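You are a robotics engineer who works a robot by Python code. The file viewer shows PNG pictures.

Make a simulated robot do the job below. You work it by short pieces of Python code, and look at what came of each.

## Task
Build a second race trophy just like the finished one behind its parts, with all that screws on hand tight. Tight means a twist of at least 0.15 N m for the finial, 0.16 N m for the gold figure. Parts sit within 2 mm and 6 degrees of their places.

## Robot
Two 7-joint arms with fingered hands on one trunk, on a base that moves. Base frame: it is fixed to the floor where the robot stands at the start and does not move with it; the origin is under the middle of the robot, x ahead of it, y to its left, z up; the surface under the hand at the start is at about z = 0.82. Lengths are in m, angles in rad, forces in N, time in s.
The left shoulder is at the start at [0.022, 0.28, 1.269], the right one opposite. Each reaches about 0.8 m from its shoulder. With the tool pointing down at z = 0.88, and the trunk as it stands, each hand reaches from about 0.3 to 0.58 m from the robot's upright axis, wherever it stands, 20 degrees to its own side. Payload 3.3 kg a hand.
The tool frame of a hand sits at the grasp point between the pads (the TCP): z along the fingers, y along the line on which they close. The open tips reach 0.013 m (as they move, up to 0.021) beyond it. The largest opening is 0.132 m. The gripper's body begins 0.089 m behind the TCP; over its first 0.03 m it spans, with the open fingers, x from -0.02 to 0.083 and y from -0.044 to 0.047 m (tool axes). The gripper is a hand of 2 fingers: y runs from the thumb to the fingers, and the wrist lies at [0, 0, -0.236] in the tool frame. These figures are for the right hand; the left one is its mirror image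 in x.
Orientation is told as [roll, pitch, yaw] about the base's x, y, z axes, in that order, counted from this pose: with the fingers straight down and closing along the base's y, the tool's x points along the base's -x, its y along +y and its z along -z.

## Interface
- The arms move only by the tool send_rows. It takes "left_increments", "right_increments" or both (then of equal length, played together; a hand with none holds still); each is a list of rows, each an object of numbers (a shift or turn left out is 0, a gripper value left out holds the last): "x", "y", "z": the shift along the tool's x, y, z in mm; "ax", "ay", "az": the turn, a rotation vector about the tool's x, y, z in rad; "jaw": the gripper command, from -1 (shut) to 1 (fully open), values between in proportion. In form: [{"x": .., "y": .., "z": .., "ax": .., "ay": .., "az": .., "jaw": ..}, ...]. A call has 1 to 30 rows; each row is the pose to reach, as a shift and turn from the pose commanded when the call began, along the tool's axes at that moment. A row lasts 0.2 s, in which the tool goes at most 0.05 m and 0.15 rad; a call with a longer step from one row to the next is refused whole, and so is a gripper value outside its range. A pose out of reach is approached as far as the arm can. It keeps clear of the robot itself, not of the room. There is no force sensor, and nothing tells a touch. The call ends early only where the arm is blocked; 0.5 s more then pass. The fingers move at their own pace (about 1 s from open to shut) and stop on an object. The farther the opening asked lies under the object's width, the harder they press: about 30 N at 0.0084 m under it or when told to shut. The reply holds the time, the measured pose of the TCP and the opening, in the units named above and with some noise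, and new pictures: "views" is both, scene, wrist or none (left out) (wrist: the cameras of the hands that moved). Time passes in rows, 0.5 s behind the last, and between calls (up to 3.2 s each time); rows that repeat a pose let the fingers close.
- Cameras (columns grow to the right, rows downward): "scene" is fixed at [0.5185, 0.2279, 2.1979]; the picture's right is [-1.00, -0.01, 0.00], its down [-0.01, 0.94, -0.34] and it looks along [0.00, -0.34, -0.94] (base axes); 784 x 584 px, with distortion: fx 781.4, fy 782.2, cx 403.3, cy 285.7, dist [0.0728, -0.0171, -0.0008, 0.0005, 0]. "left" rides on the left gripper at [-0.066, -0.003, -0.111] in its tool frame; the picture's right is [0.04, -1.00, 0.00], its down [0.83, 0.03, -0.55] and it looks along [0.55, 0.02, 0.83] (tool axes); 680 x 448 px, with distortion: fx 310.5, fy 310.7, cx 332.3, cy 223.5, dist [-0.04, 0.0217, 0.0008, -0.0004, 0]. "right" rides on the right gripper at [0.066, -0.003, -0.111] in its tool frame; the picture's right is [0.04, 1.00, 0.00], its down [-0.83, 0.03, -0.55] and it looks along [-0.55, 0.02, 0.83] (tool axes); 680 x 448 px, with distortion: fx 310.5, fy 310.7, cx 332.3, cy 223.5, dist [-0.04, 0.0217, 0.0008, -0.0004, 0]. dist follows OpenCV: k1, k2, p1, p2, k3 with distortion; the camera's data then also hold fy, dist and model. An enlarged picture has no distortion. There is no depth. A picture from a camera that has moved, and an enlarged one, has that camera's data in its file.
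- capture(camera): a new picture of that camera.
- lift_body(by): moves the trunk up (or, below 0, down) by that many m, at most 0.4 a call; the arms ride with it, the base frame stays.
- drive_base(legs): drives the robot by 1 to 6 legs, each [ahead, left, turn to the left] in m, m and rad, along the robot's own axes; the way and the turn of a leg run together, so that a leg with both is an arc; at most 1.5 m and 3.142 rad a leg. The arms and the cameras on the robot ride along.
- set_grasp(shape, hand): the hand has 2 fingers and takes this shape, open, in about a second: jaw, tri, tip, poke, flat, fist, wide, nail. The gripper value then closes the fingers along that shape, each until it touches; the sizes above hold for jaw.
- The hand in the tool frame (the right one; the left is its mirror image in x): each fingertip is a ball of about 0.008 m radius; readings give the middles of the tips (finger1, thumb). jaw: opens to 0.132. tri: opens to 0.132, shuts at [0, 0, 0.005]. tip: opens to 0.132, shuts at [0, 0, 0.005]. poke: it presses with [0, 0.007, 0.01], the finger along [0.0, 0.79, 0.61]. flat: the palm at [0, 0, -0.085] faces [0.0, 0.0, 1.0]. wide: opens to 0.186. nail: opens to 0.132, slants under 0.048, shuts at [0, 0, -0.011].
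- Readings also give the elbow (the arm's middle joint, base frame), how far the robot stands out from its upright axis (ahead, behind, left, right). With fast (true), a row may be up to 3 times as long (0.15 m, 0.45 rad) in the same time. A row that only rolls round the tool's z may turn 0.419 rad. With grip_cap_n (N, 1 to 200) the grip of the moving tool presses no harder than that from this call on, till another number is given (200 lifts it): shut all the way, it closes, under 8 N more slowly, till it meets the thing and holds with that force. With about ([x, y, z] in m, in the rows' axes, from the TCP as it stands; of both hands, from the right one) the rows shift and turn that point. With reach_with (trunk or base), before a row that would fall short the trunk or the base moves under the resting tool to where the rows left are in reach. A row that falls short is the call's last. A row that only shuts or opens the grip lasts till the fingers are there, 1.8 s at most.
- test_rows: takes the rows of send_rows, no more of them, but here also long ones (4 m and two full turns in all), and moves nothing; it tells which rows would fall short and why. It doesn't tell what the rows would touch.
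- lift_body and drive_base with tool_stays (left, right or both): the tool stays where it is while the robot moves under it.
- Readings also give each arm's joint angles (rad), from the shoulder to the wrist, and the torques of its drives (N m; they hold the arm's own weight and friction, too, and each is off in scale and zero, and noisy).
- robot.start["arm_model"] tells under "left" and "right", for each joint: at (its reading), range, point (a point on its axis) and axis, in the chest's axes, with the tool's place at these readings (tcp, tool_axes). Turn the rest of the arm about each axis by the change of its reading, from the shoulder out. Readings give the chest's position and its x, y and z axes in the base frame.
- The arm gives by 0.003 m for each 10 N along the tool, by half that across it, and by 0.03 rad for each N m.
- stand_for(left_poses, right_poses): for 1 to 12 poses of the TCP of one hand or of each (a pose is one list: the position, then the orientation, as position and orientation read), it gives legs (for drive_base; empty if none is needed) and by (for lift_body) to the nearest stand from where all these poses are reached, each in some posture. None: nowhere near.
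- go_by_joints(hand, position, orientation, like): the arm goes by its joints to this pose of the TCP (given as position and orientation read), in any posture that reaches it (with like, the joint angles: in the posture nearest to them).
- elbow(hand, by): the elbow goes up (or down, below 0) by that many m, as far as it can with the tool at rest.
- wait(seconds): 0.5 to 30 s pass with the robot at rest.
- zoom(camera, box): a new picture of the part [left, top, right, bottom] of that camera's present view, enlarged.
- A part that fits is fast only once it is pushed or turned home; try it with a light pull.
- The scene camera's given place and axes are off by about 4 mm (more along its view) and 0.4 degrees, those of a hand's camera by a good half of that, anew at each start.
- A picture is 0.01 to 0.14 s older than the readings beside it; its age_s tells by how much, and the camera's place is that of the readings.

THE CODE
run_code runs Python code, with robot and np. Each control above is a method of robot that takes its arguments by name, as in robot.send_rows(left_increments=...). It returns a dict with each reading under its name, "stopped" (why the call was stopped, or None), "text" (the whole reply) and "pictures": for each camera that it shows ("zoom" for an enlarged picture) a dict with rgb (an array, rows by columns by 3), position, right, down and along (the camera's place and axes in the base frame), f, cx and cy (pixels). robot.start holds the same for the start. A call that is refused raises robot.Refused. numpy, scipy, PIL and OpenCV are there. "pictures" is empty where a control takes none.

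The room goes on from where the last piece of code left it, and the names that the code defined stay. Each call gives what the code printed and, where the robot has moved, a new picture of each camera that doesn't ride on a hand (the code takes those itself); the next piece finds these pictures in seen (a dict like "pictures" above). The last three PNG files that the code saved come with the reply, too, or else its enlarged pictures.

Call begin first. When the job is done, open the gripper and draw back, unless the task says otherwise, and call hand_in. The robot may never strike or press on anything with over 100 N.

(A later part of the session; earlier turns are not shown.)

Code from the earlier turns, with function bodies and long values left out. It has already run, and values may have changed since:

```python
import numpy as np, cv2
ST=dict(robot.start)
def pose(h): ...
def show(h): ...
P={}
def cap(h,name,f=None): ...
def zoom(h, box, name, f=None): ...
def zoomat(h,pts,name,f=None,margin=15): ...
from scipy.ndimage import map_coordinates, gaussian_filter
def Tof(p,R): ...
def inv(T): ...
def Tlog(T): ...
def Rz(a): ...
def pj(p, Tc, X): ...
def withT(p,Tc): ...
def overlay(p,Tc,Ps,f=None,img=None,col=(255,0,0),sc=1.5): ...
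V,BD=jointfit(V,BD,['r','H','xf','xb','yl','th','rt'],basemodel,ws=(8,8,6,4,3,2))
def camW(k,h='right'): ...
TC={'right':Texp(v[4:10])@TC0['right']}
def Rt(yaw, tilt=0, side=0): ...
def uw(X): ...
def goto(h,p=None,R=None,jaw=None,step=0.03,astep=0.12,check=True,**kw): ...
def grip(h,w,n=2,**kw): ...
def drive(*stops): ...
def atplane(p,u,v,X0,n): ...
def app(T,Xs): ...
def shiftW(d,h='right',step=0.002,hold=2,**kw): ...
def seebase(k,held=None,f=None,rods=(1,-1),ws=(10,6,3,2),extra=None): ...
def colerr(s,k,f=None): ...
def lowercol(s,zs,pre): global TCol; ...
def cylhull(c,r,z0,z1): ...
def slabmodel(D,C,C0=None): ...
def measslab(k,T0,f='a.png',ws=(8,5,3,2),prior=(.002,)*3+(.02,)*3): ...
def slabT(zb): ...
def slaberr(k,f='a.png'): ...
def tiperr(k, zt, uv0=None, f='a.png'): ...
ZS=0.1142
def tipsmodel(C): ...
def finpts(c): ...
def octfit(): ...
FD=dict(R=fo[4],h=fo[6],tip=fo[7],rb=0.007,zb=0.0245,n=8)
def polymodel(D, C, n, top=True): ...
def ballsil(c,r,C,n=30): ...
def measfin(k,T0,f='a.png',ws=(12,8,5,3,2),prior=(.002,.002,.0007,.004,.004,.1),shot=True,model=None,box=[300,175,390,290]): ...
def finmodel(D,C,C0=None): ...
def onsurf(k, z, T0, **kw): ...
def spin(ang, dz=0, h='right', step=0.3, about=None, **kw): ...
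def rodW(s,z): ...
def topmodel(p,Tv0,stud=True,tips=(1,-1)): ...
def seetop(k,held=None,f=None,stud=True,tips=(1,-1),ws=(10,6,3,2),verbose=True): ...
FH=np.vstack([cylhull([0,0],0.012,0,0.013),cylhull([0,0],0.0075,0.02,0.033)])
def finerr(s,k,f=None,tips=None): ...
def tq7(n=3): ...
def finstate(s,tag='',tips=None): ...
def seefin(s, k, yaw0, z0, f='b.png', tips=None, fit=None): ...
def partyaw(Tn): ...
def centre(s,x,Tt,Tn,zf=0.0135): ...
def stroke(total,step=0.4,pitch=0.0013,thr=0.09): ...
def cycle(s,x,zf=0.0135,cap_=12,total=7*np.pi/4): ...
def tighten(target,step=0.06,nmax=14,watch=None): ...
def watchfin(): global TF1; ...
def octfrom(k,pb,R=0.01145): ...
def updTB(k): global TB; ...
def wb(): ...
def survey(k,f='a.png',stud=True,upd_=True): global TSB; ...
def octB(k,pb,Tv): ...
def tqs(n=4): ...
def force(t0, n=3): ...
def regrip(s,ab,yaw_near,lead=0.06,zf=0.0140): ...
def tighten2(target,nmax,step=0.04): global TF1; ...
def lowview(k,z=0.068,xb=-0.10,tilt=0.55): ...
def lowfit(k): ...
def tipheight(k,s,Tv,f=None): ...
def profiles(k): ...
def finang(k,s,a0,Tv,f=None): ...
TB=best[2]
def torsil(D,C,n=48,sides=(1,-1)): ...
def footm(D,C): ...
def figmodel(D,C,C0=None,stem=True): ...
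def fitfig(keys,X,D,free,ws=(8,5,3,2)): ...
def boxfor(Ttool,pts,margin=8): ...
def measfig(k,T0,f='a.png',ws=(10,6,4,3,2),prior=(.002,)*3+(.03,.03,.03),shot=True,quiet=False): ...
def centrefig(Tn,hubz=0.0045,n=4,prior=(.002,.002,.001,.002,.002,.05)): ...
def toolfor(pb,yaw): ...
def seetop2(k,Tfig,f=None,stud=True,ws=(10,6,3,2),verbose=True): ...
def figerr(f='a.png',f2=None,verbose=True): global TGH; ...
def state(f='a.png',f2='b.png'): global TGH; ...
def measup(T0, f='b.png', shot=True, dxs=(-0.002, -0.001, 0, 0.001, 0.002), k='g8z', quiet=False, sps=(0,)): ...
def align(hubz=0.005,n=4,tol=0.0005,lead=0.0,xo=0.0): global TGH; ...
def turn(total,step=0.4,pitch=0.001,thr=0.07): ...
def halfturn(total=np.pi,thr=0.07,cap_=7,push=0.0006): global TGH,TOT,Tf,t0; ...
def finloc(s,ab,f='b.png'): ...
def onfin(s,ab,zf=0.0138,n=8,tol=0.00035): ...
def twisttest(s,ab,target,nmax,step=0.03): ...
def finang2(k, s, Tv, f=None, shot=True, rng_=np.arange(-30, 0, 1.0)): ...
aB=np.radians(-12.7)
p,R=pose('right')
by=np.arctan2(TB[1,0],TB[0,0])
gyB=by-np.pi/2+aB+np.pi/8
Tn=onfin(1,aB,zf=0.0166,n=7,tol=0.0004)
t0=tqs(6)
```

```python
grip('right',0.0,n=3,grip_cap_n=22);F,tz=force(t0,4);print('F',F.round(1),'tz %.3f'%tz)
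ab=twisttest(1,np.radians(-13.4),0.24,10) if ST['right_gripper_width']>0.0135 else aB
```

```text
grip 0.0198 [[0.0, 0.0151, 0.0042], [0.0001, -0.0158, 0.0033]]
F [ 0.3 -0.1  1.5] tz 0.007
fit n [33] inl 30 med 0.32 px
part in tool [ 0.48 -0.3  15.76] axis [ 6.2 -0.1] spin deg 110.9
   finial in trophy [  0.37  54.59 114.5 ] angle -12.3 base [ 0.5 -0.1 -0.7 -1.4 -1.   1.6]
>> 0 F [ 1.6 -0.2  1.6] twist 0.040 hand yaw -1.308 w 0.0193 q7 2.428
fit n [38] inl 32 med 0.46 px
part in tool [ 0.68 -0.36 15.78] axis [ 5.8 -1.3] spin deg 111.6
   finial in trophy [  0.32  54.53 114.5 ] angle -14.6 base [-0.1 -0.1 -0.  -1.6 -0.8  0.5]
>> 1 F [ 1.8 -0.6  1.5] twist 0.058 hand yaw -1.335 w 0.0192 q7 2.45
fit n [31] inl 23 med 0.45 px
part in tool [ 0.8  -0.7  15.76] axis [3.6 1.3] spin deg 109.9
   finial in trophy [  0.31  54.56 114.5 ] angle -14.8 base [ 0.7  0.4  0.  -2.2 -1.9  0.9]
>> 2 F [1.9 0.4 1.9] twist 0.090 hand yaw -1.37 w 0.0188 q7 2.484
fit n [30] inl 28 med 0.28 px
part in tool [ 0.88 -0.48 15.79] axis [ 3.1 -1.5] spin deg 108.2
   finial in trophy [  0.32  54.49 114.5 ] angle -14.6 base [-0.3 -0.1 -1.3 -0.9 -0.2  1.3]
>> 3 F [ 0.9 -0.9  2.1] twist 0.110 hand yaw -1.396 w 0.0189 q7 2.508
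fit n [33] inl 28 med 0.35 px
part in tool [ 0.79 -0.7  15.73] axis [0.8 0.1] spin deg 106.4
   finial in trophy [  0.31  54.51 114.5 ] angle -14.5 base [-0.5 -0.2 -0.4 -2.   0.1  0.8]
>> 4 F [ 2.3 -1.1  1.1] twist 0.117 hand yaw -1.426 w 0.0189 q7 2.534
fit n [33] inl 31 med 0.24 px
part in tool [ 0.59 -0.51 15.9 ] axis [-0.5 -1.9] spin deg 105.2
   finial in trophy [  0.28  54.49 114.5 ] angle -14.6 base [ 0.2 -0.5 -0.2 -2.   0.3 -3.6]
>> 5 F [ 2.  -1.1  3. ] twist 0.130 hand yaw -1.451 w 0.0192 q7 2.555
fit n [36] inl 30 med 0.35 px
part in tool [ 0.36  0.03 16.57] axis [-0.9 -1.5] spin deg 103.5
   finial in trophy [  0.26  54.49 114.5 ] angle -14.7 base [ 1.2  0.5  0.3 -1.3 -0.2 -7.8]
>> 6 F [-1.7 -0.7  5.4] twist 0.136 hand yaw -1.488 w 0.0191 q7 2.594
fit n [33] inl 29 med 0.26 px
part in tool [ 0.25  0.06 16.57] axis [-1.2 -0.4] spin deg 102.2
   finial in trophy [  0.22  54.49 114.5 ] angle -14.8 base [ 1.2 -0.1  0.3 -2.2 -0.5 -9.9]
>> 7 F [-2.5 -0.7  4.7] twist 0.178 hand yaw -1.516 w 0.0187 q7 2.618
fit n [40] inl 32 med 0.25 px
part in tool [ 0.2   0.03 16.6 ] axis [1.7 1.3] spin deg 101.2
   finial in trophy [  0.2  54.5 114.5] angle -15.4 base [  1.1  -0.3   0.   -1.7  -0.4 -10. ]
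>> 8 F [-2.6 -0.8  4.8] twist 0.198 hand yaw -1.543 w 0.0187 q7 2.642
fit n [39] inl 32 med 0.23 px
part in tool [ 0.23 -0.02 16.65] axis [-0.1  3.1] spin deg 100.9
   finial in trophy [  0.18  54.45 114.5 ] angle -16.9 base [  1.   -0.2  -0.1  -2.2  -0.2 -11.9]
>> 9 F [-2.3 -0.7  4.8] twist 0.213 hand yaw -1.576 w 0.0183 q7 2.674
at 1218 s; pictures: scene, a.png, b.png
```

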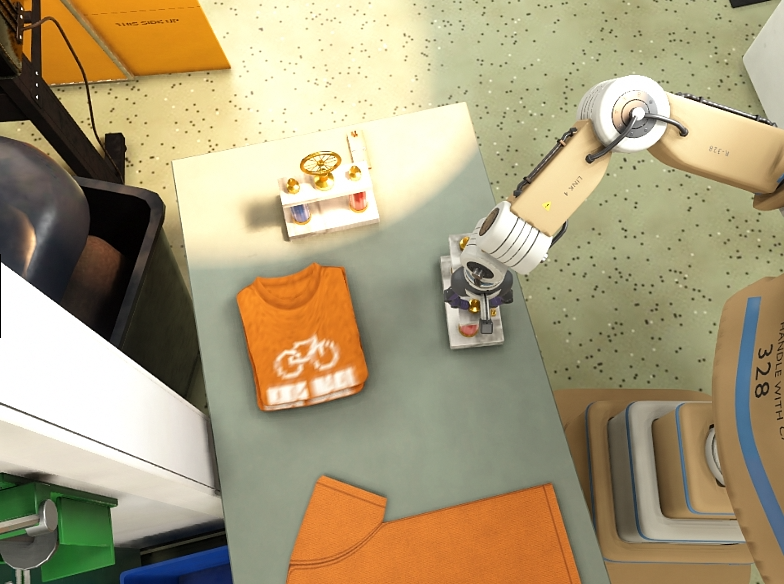

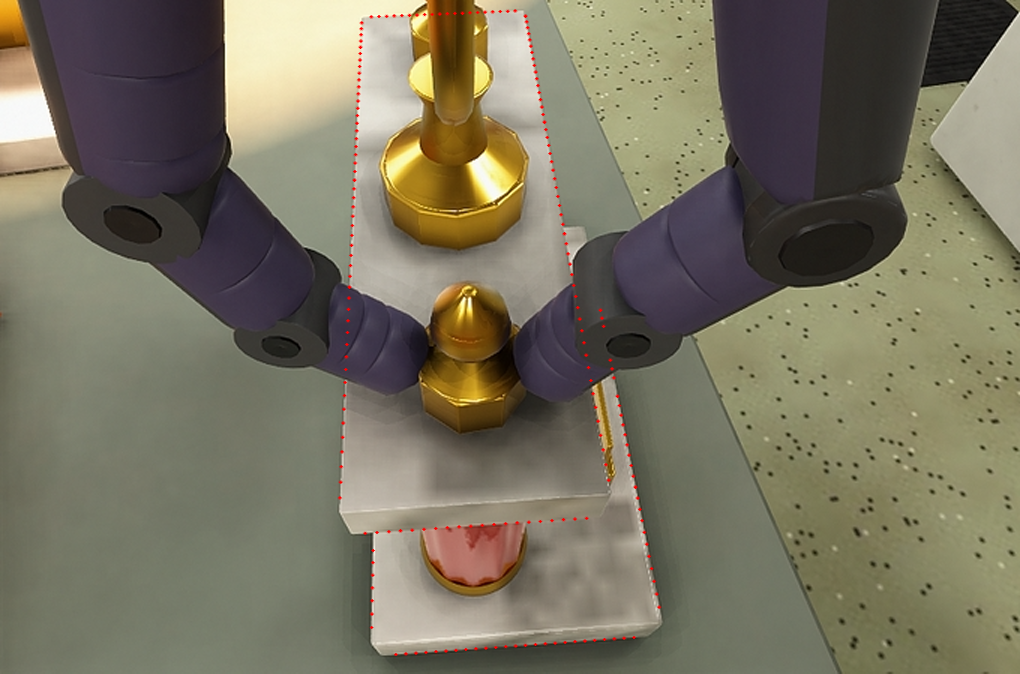

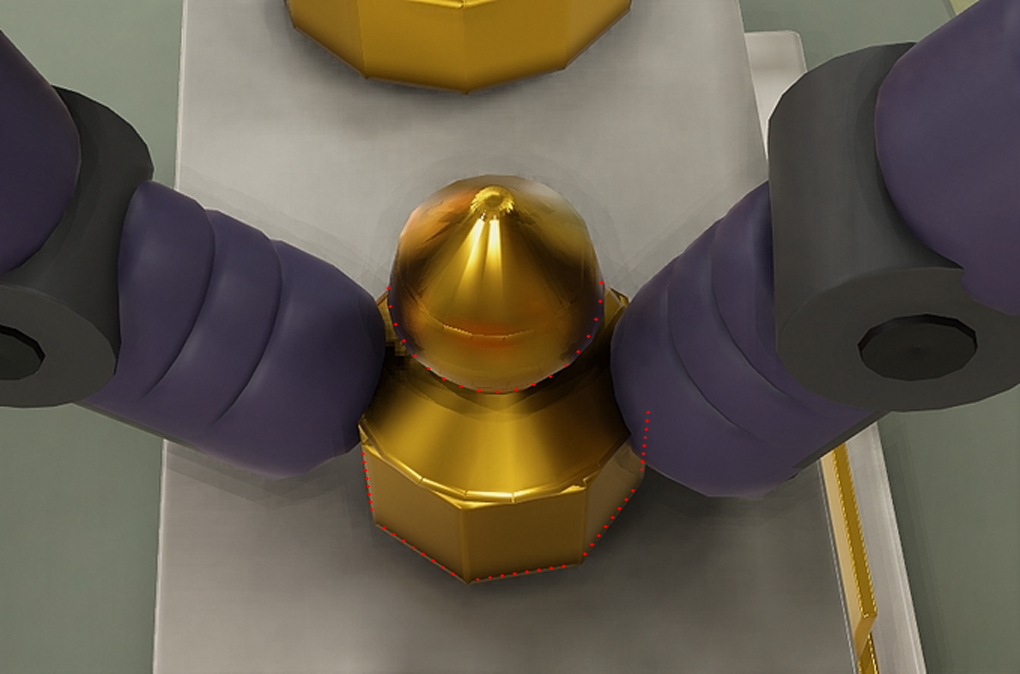

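```python
shiftW(np.array([0.0002,0,-0.001]))
ab=twisttest(1,ab,0.255,5)
```

```text
fit n [37] inl 32 med 0.21 px
part in tool [ 0.04  0.14 16.33] axis [3.1 3.3] spin deg 100.6
   finial in trophy [  0.18  54.43 114.5 ] angle -18.1 base [  0.9  -0.3  -0.6  -2.   -1.3 -10.7]
>> 0 F [-4.2  0.2  3.3] twist 0.221 hand yaw -1.601 w 0.0184 q7 2.7
fit n [34] inl 31 med 0.27 px
part in tool [ 0.1   0.04 16.52] axis [ 2.1 -2.1] spin deg 99.5
   finial in trophy [  0.2   54.44 114.5 ] angle -18.9 base [  1.3  -0.    0.1  -1.   -1.1 -11.3]
>> 1 F [-3.2 -0.   4. ] twist 0.223 hand yaw -1.634 w 0.0184 q7 2.721
fit n [40] inl 33 med 0.34 px
part in tool [ 0.04 -0.06 16.42] axis [1.5 1. ] spin deg 100.3
   finial in trophy [  0.17  54.43 114.5 ] angle -21.5 base [  0.8  -0.   -0.1  -2.   -0.7 -12.4]
>> 2 F [-3.  -0.5  4.2] twist 0.208 hand yaw -1.667 w 0.0183 q7 2.752
fit n [33] inl 29 med 0.26 px
part in tool [ 0.17 -0.36 16.15] axis [1.1 2.7] spin deg 98.9
   finial in trophy [  0.13  54.43 114.5 ] angle -21.6 base [  0.6  -0.1   0.2  -1.5  -0.8 -13.2]
>> 3 F [-2.7 -1.6  2.5] twist 0.218 hand yaw -1.694 w 0.0187 q7 2.777
fit n [32] inl 27 med 0.27 px
part in tool [ 0.06 -0.27 16.23] axis [0.2 0.3] spin deg 98.6
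   finial in trophy [  0.15  54.44 114.5 ] angle -22.9 base [  0.5  -0.2  -0.   -1.4  -4.1 -12.9]
>> 4 F [-4.6  0.   3.1] twist 0.208 hand yaw -1.723 w 0.0187 q7 2.806
at 1229 s; pictures: scene, a.png, b.png
```

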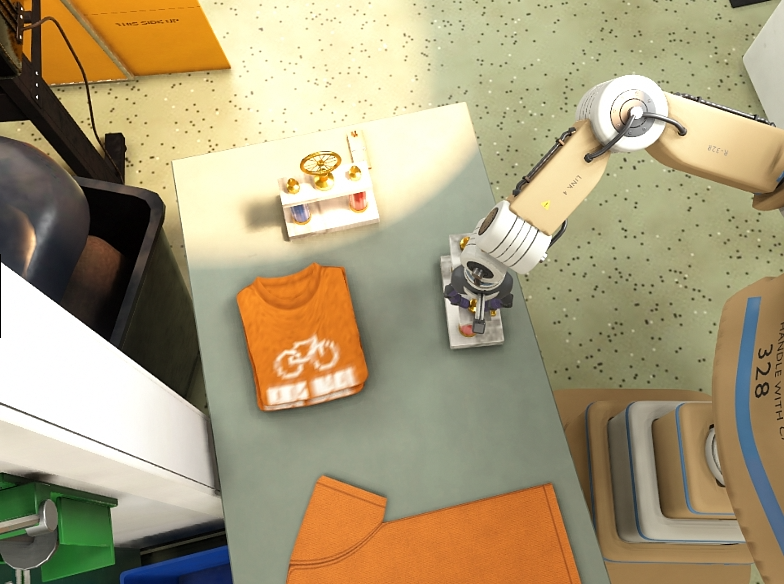

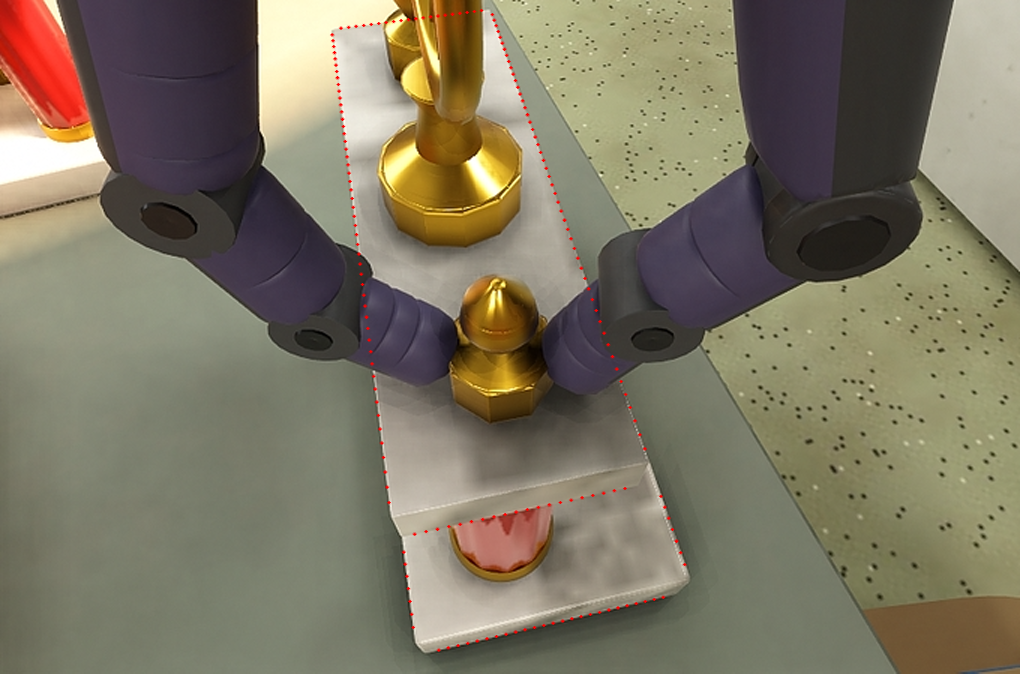

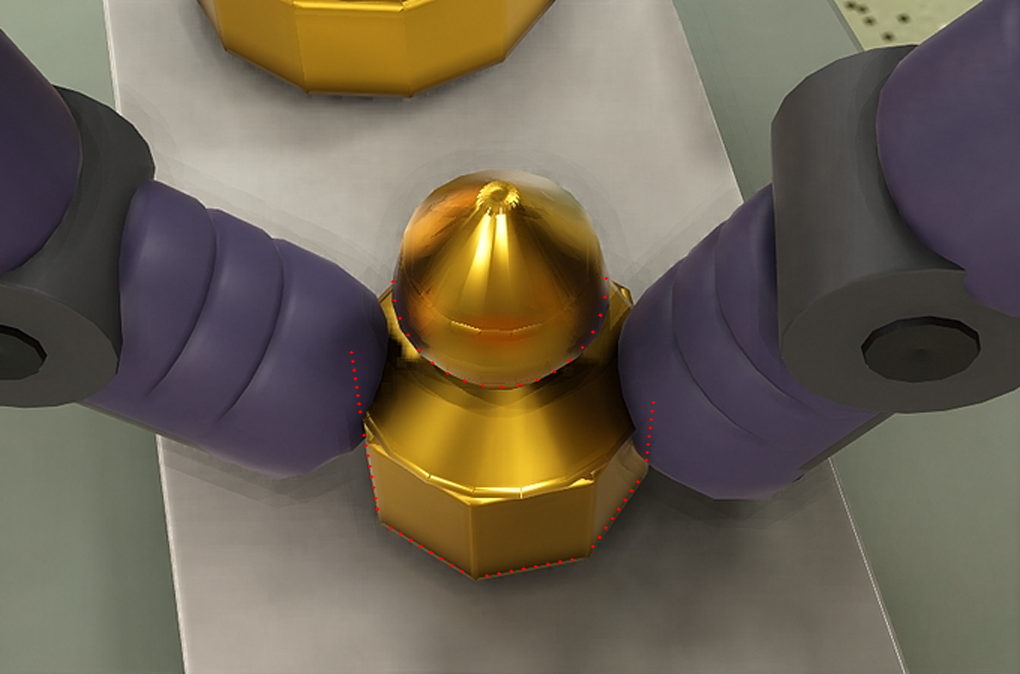

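```python
pp_=withT(P['n9z'],TC['right'])
J={}
for nm,(u,v) in dict(d1=(312,340),d2=(653,340),p1=(165,222),p2=(843,240)).items():
    J[nm]=atplane(pp_,u/1.5,v/1.5,np.array([0.010,0,0]),np.array([1.,0,0]));print(nm,(J[nm]*1000).round(1))
def clear(ang,opening=0.0):
    out=1
    th=np.arange(90)*2*np.pi/90;ring=np.c_[0*th+0.001,.0318*np.cos(th),.0695+.0318*np.sin(th)]
    for sg in(1,-1):
        ch_=[(0.0155+opening,0.005,0.008),(abs(J['d1'][1])+opening*.8,J['d1'][2],0.011),(abs(J['p1'][1])+opening*.5,J['p1'][2],0.013),(0.03,-0.10,0.016)]
        for a_,b_ in zip(ch_,ch_[1:]):
            for t_ in np.linspace(0,1,12):
                r_,z_,rad=np.array(a_)*(1-t_)+np.array(b_)*t_
                X=np.array([sg*r_*np.cos(ang),0.055+sg*r_*np.sin(ang),0.016-z_])
                out=min(out,np.linalg.norm(ring-X,axis=1).min()-rad-0.0034)
    return out
print([(a_,round(clear(np.radians(a_))*1000,1),round(clear(np.radians(a_),0.008)*1000,1)) for a_ in(-60,-45,-30,0,30,45,60)])
ab=twisttest(1,ab,0.255,3,step=0.04)
```

```text
d1 [ 10.   31.4 -12.4]
d2 [ 10.  -26.7 -16.2]
p1 [ 10.   44.1 -42.5]
p2 [ 10.  -46.6 -43. ]
[(-60, np.float64(-1.3), np.float64(-0.8)), (-45, np.float64(6.8), np.float64(7.5)), (-30, np.float64(14.1), np.float64(15.0)), (0, np.float64(26.4), np.float64(27.5)), (30, np.float64(15.9), np.float64(16.9)), (45, np.float64(8.7), np.float64(9.5)), (60, np.float64(0.6), np.float64(1.2))]
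fit n [34] inl 30 med 0.27 px
part in tool [-0.03 -0.34 16.22] axis [-0.1  2.2] spin deg 98.2
   finial in trophy [  0.13  54.42 114.5 ] angle -24.8 base [  0.7  -1.    0.   -2.2   0.1 -11.4]
>> 0 F [-3.7  0.3  2.6] twist 0.228 hand yaw -1.761 w 0.0187 q7 2.84
fit n [29] inl 27 med 0.25 px
part in tool [ 0.02 -0.29 16.21] axis [0.  4.2] spin deg 98.0
   finial in trophy [ -0.    54.42 114.5 ] angle -26.8 base [  0.5  -0.2  -0.2  -1.4   1.1 -15.2]
>> 1 F [-4.7  0.4  2.8] twist 0.248 hand yaw -1.803 w 0.0187 q7 2.878
fit n [34] inl 32 med 0.21 px
part in tool [ 0.13 -0.44 16.34] axis [1.7 0.1] spin deg 97.3
   finial in trophy [  0.18  54.44 114.5 ] angle -28.3 base [  1.1   0.2   0.3  -0.5  -1.8 -13.4]
>> 2 F [-3.4 -0.   2.7] twist 0.245 hand yaw -1.841 w 0.0184 q7 2.909
at 1236 s; pictures: scene, a.png, b.png
```

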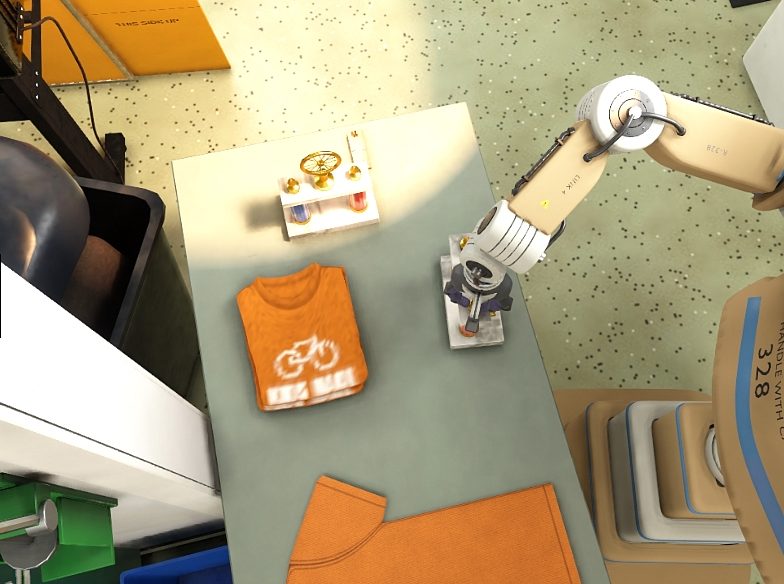

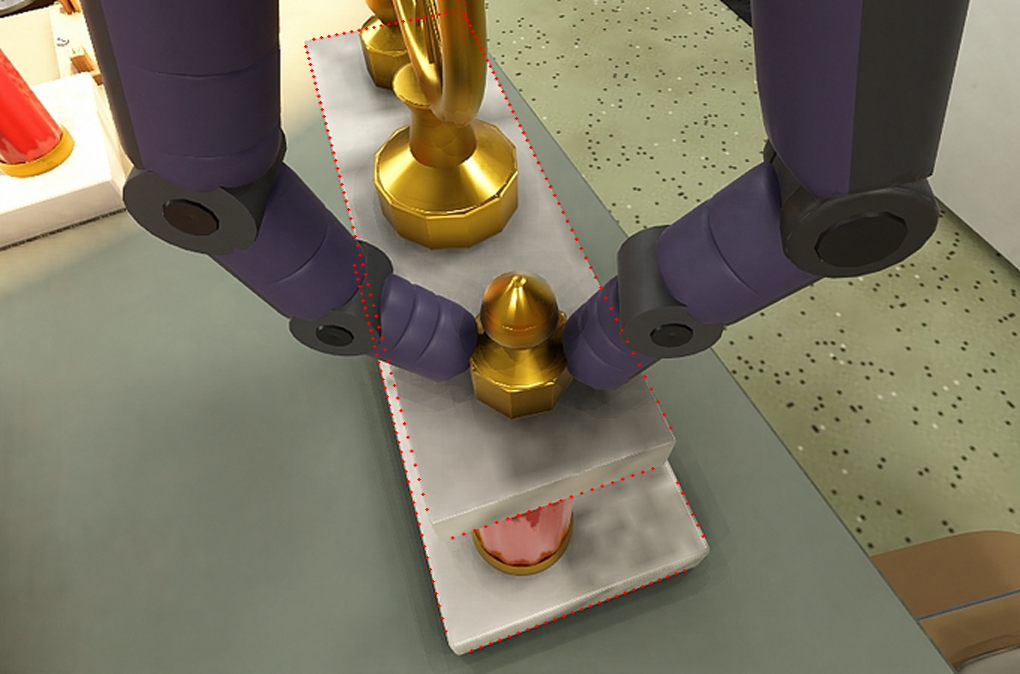

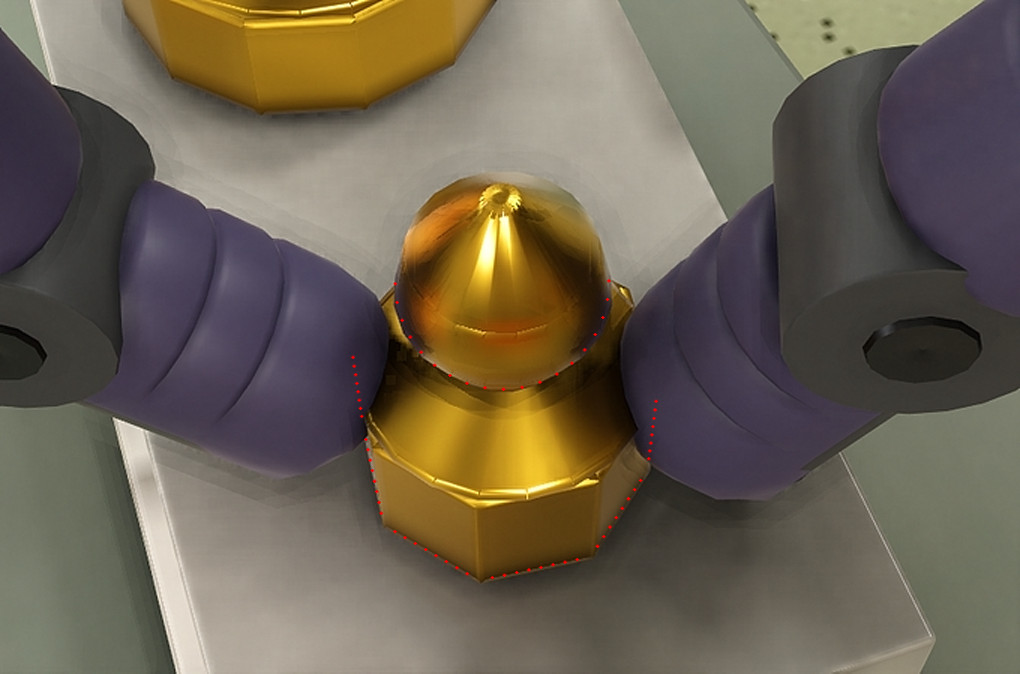

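```python
grip('right',0.033,n=3)
shiftW(np.array([0,0,0.001]))
Tn,Tb_=finloc(1,ab);updTB('n9z');by=np.arctan2(TB[1,0],TB[0,0])
aB=np.arctan2(Tb_[1,0],Tb_[0,0])
cd=aB+np.pi/8+np.pi/4;print('closing dir',np.degrees(cd),'clear',clear(cd,0.008))
gyB=by-np.pi/2+cd;cur=ST['right_orientation'][2]
spin(-(gyB-cur)*0.6,step=0.1);cap('right','r1','c.png')
show('right')
```

```text
grip 0.0347 [[-0.0009, 0.0245, 0.0051], [0.0007, -0.025, 0.0038]]
fit n [49] inl 39 med 0.23 px
part in tool [ 0.02  0.24 16.79] axis [ 1.5 -0.2] spin deg 95.8
   finial in trophy [  0.16  54.43 114.5 ] angle -27.5 base [ -0.2  -0.5  -0.8  -2.3  -1.8 -14.3]
TB [ 0.4072 -0.228   0.8429] 0.09698846336849101
closing dir 40.019824934148424 clear 0.012011206584140219
right t 1240.9 p [0.4009, -0.1738, 0.9743] o [-0.002, 0.003, -1.202] w 0.0347 q [1.929, 0.304, -2.178, 1.435, -1.114, 0.393, 2.321] tq [10.89, 0.4, 3.26, -2.08, 0.07, -0.09, -0.02]
at 1241 s; pictures: scene, a.png, b.png, c.png
```

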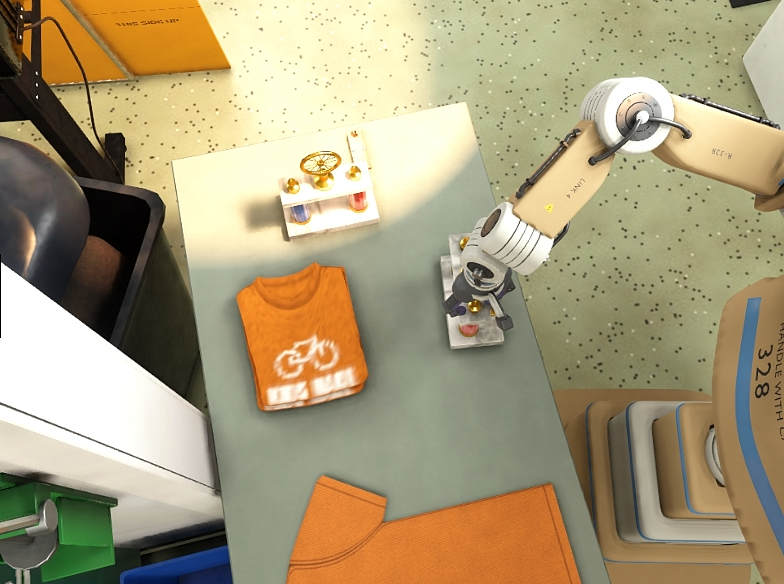

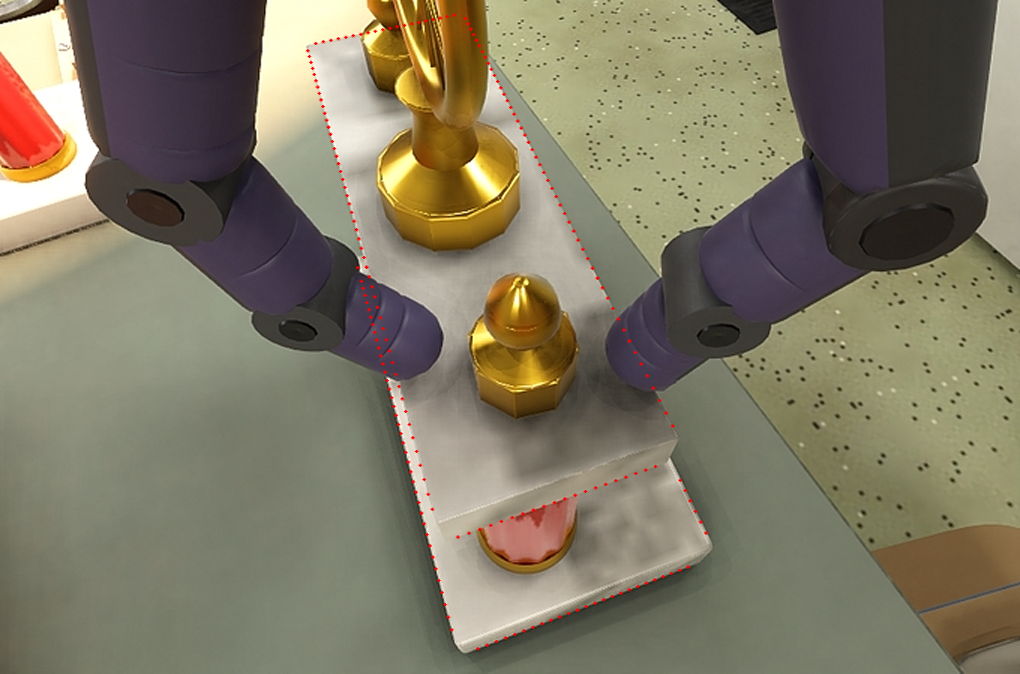

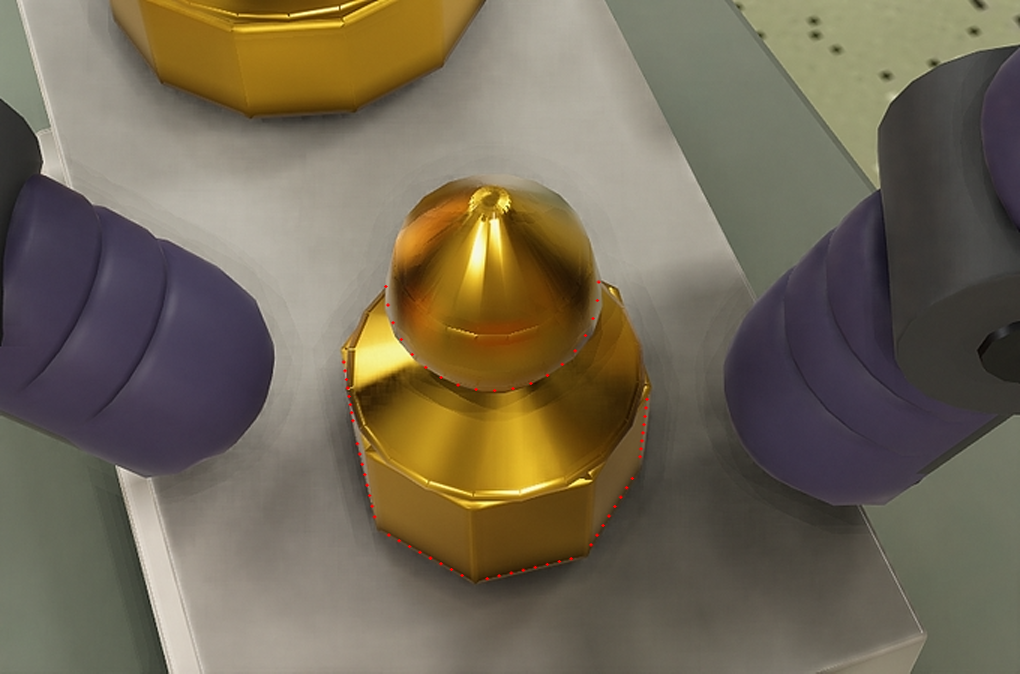

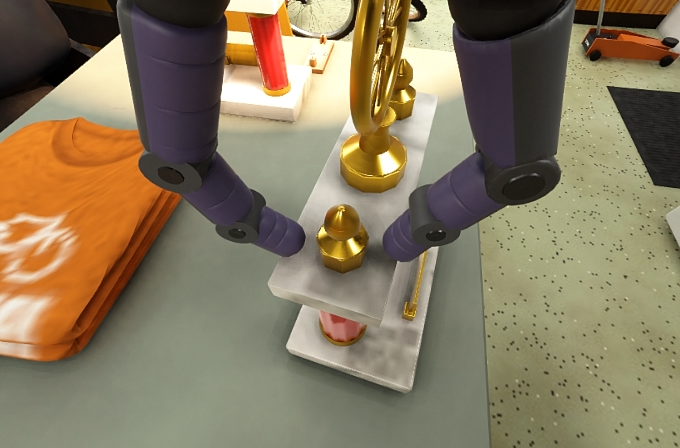

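```python
cur=ST['right_orientation'][2]
spin(-(gyB-0.03-cur),step=0.06)
Tn=onfin(1,aB,zf=0.0168,n=7,tol=0.0004)
t0=tqs(6);show('right');cap('right','r1','c.png')
if Tn[2,3]>0.0160 and np.hypot(*Tn[:2,3])<0.0007:
    grip('right',0.026,n=2)
    grip('right',0.0,n=3,grip_cap_n=7);F,tz=force(t0,4);print('F',F.round(1),'tz %.3f'%tz)
cap('right','r1','c.png')
```

```text
fit n [48] inl 36 med 0.35 px
part in tool [-0.04  0.35 16.52] axis [ 1.1 -0.8] spin deg 155.3
   finial in trophy [  0.07  54.53 114.5 ] angle -27.0 base [ 0.8  1.2 -0.3 -1.1  0.6  1.7]
right t 1245.2 p [0.4022, -0.1727, 0.9744] o [-0.002, -0.002, -0.808] w 0.0347 q [1.92, 0.298, -2.189, 1.431, -1.103, 0.387, 1.929] tq [11.01, -0.09, 3.41, -2.28, 0.03, 0.03, -0.05]
grip 0.0262 [[-0.0001, 0.0208, 0.005], [0.0002, -0.0223, 0.005]]
grip 0.0167 [[0.0, 0.0171, 0.0053], [0.0002, -0.0161, 0.0046]]
F [0.5 0.1 1. ] tz -0.008
at 1249 s; pictures: scene, a.png, b.png, c.png
```

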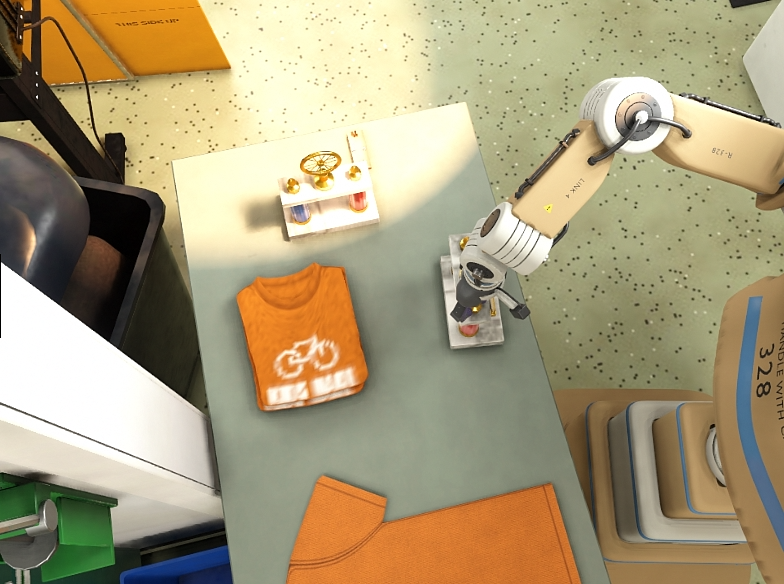

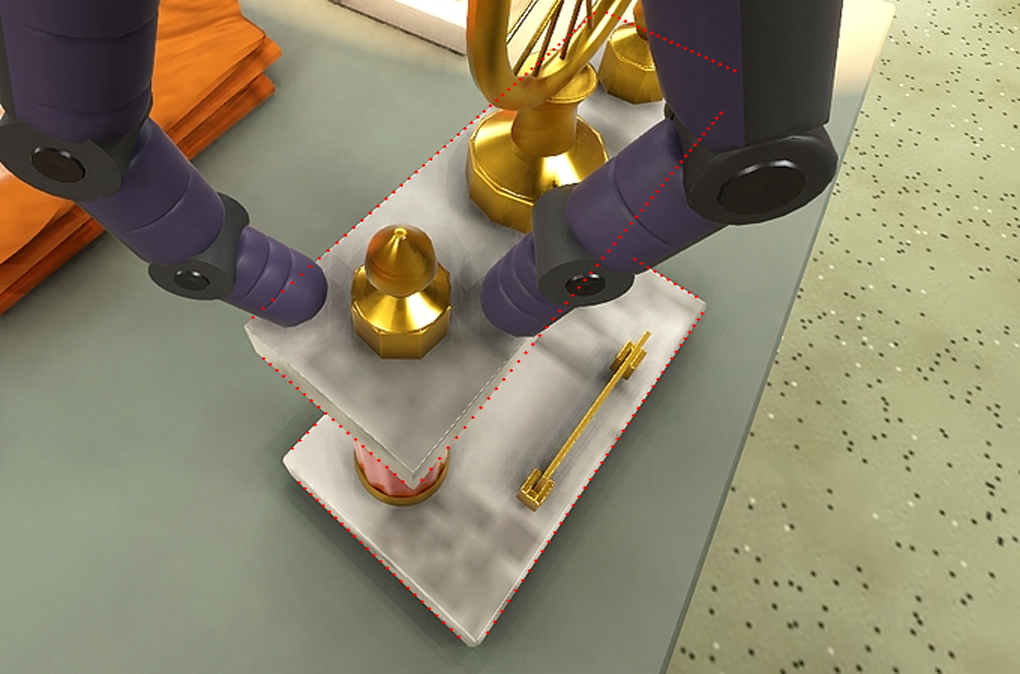

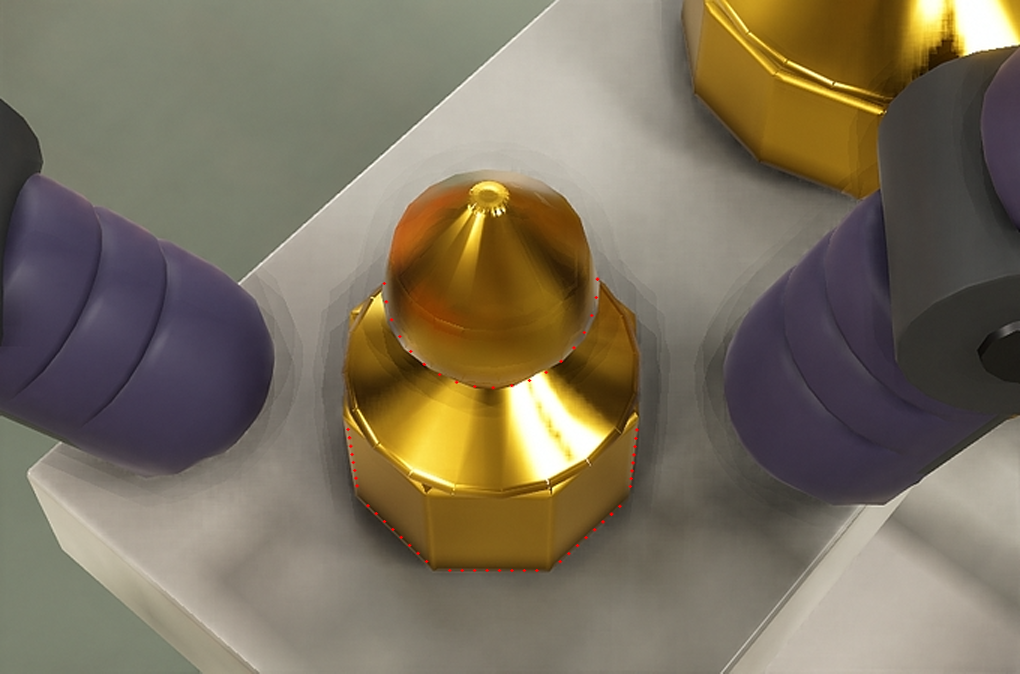

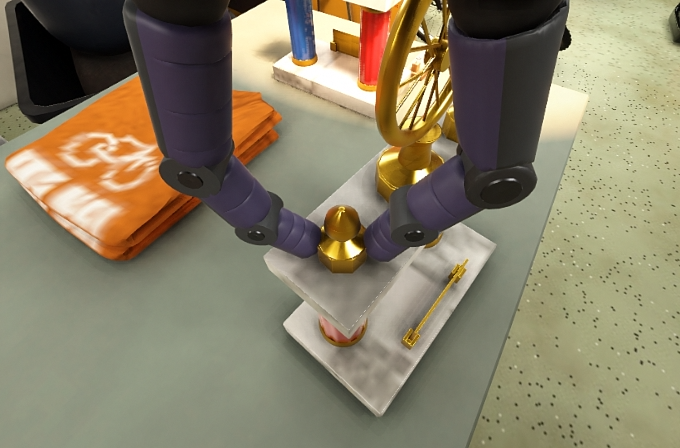

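```python
grip('right',0.0,n=3,grip_cap_n=27);F,tz=force(t0,4);print('F',F.round(1),'tz %.3f'%tz)
shiftW(np.array([0,0,-0.0012]));F,tz=force(t0,4);print('F',F.round(1),'tz %.3f'%tz)
import io,contextlib
def twist3(s,ab,target,nmax,step=0.05,maxbase=0.05):
    for i in range(nmax):
        if ST['right_joint angles'][6]+step>2.93: print('wrist limit');break
        spin(step,0,step=0.025);F,tz=force(t0,4)
        with contextlib.redirect_stdout(io.StringIO()): Tn,Tb_=finloc(s,ab-step/2)
        ab=np.arctan2(Tb_[1,0],Tb_[0,0]);bs=Tlog(inv(TB)@camW('n9z')@inv(V['n9z']))
        print(i,'F',F.round(1),'twist %.3f'%tz,'angle %.1f'%np.degrees(ab),'in tool',(Tn[:3,3]*1000).round(1),'%.1f'%np.degrees(np.arctan2(Tn[1,0],Tn[0,0])),'base turn %.1f deg'%np.degrees(bs[5]),'w',ST['right_gripper_width'],'q7',ST['right_joint angles'][6])
        if tz>target or np.hypot(*Tn[:2,3])>0.002 or ST['right_gripper_width']<0.0125 or abs(bs[5])>maxbase or Tn[2,3]<0.0147: break
    return ab
ab=twist3(1,np.radians(-27.3),0.30,10) if ST['right_gripper_width']>0.0125 else aB
```

```text
grip 0.0151 [[-0.0002, 0.0157, 0.0046], [-0.0008, -0.0152, 0.004]]
F [ 2.  -1.3  3.4] tz -0.003
F [-0.6 -0.7  2.4] tz 0.014
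0 F [ 2.  -0.6  1.4] twist 0.089 angle -27.6 in tool [ 0.1  0.3 15.4] 153.2 base turn 0.0 deg w 0.0151 q7 1.967
1 F [ 2.5 -1.   1. ] twist 0.151 angle -27.9 in tool [ 0.2  0.2 15.4] 150.5 base turn -0.0 deg w 0.0151 q7 2.021
2 F [ 1.9 -1.2  1.4] twist 0.214 angle -28.3 in tool [-0.9  0.3 17.8] 148.3 base turn -0.2 deg w 0.0151 q7 2.059
3 F [-2.6  1.9  2.3] twist 0.258 angle -30.0 in tool [-1.1  0.5 17.4] 147.5 base turn -0.1 deg w 0.0152 q7 2.103
4 F [-2.7 -0.   2.4] twist 0.265 angle -33.3 in tool [-0.6  0.6 16.6] 147.8 base turn -0.2 deg w 0.0152 q7 2.15
5 F [0.6 0.8 1.7] twist 0.267 angle -33.9 in tool [-0.3  0.2 15.9] 145.6 base turn -0.2 deg w 0.0152 q7 2.189
6 F [0.4 1.8 1.5] twist 0.277 angle -37.1 in tool [-0.3  0.3 15.5] 145.9 base turn -0.2 deg w 0.0152 q7 2.234
7 F [-2.3  0.   2.2] twist 0.282 angle -39.5 in tool [-0.2  0.6 15.5] 145.5 base turn -0.3 deg w 0.0152 q7 2.278
8 F [-0.6  1.2  2.1] twist 0.257 angle -40.9 in tool [-0.4  0.2 15.6] 144.2 base turn -0.2 deg w 0.0152 q7 2.32
9 F [-3.   2.1  4. ] twist 0.290 angle -43.8 in tool [-0.6  0.5 16. ] 144.3 base turn -0.2 deg w 0.0151 q7 2.37
at 1276 s; pictures: scene, a.png, b.png
```

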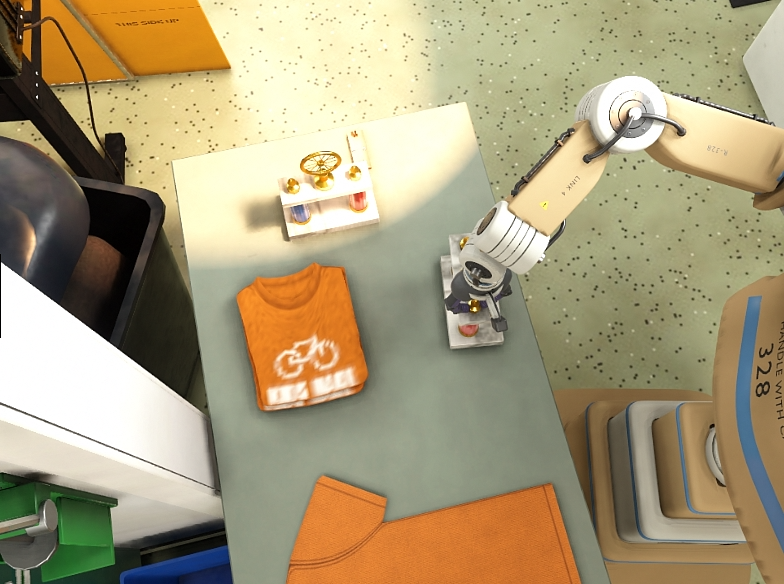

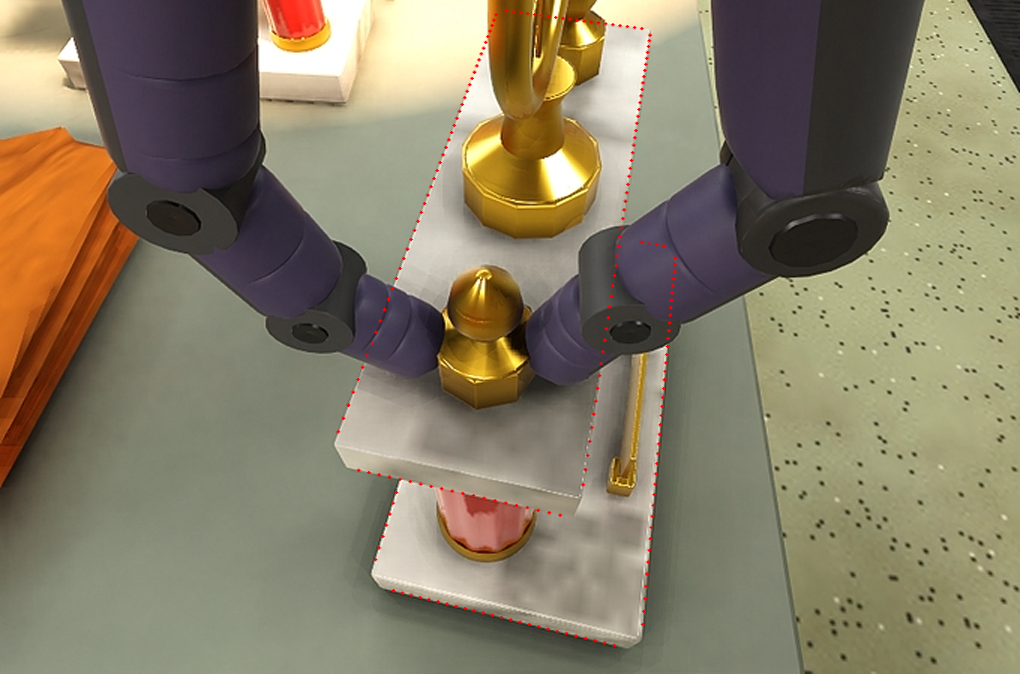

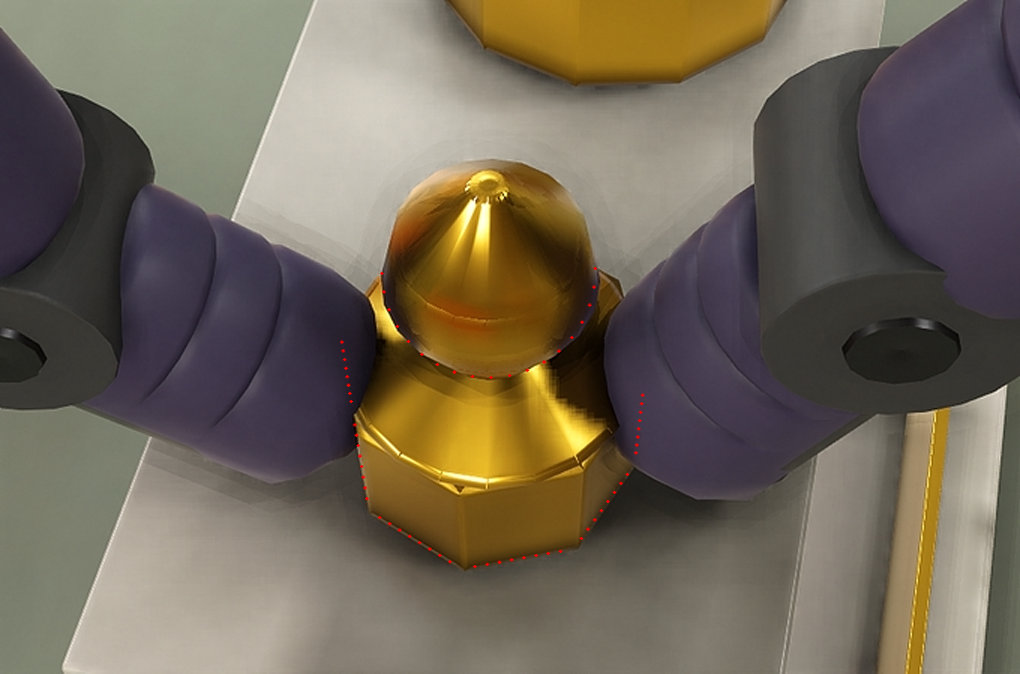

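```python
shiftW(np.array([0.0002,-0.0001,-0.0006]))
ab=twist3(1,ab,0.34,2,step=0.035)
```

```text
0 F [ 0.8 -0.7  1.8] twist 0.284 angle -44.6 in tool [-0.3  0.2 15.7] 143.1 base turn -0.3 deg w 0.0152 q7 2.398
1 F [ 1.  -0.8  1.9] twist 0.309 angle -45.5 in tool [-0.3  0.3 15.8] 142.3 base turn -0.4 deg w 0.0152 q7 2.426
at 1281 s; pictures: scene, a.png, b.png
```

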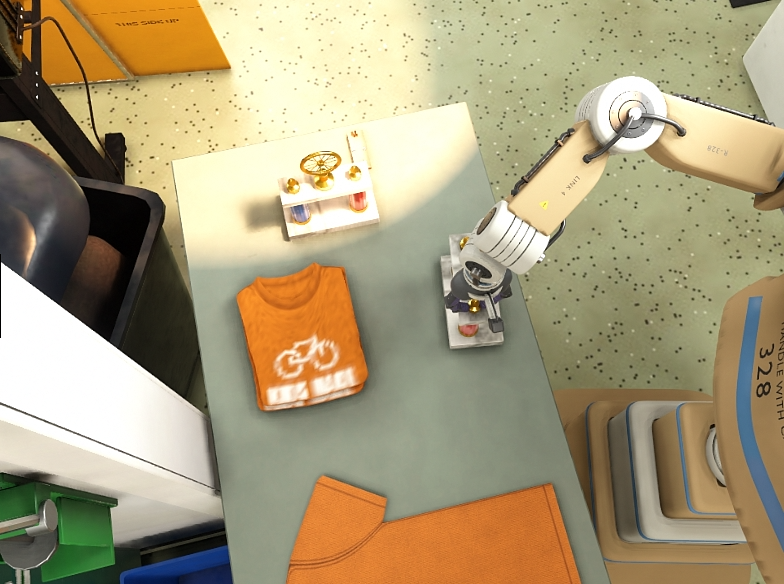

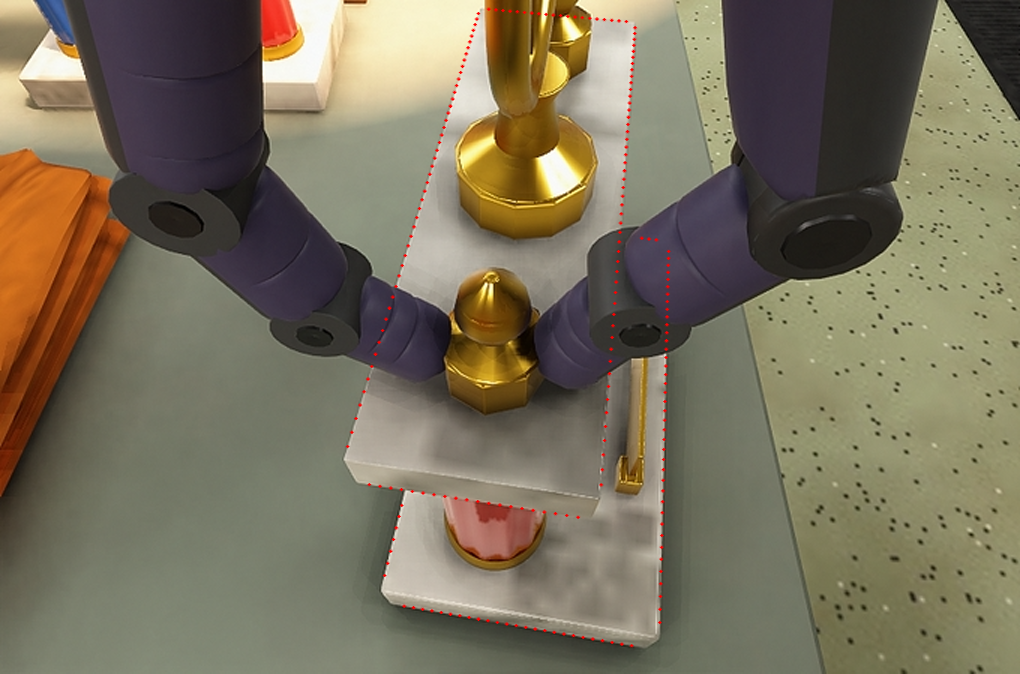

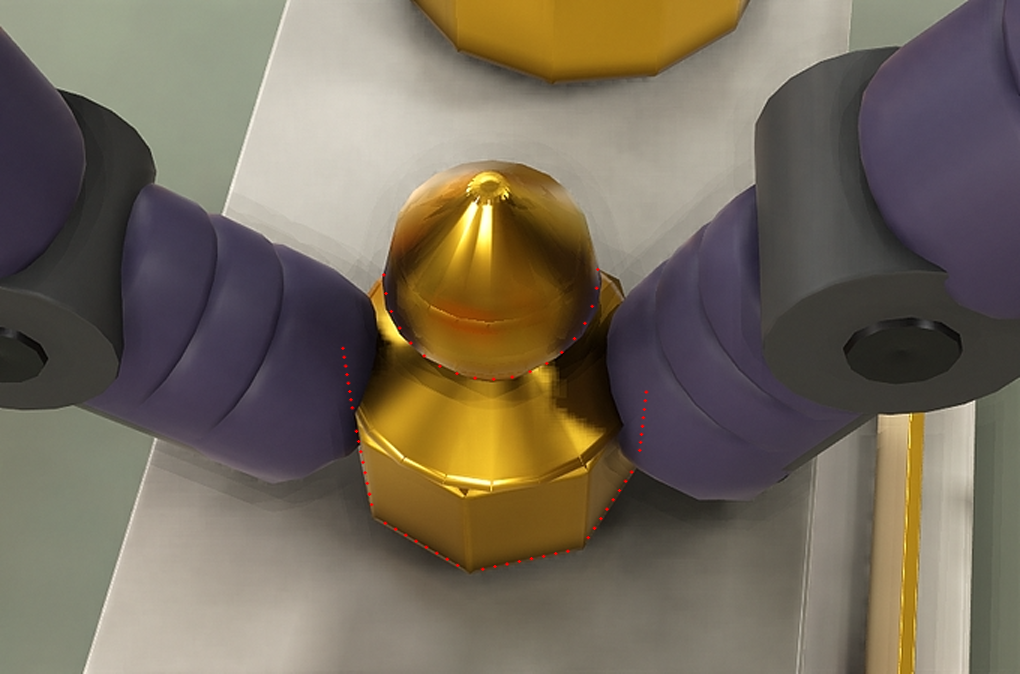

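```python
ab=twist3(1,ab,0.36,2,step=0.035)
```

```text
0 F [-2.4  0.   0.7] twist 0.297 angle -47.3 in tool [-0.3  0.6 15.5] 141.9 base turn -0.6 deg w 0.0152 q7 2.463
1 F [-2.4 -0.4  0.7] twist 0.277 angle -47.1 in tool [-0.9  0.8 15.5] 139.8 base turn -0.5 deg w 0.0153 q7 2.492
at 1285 s; pictures: scene, a.png, b.png
```

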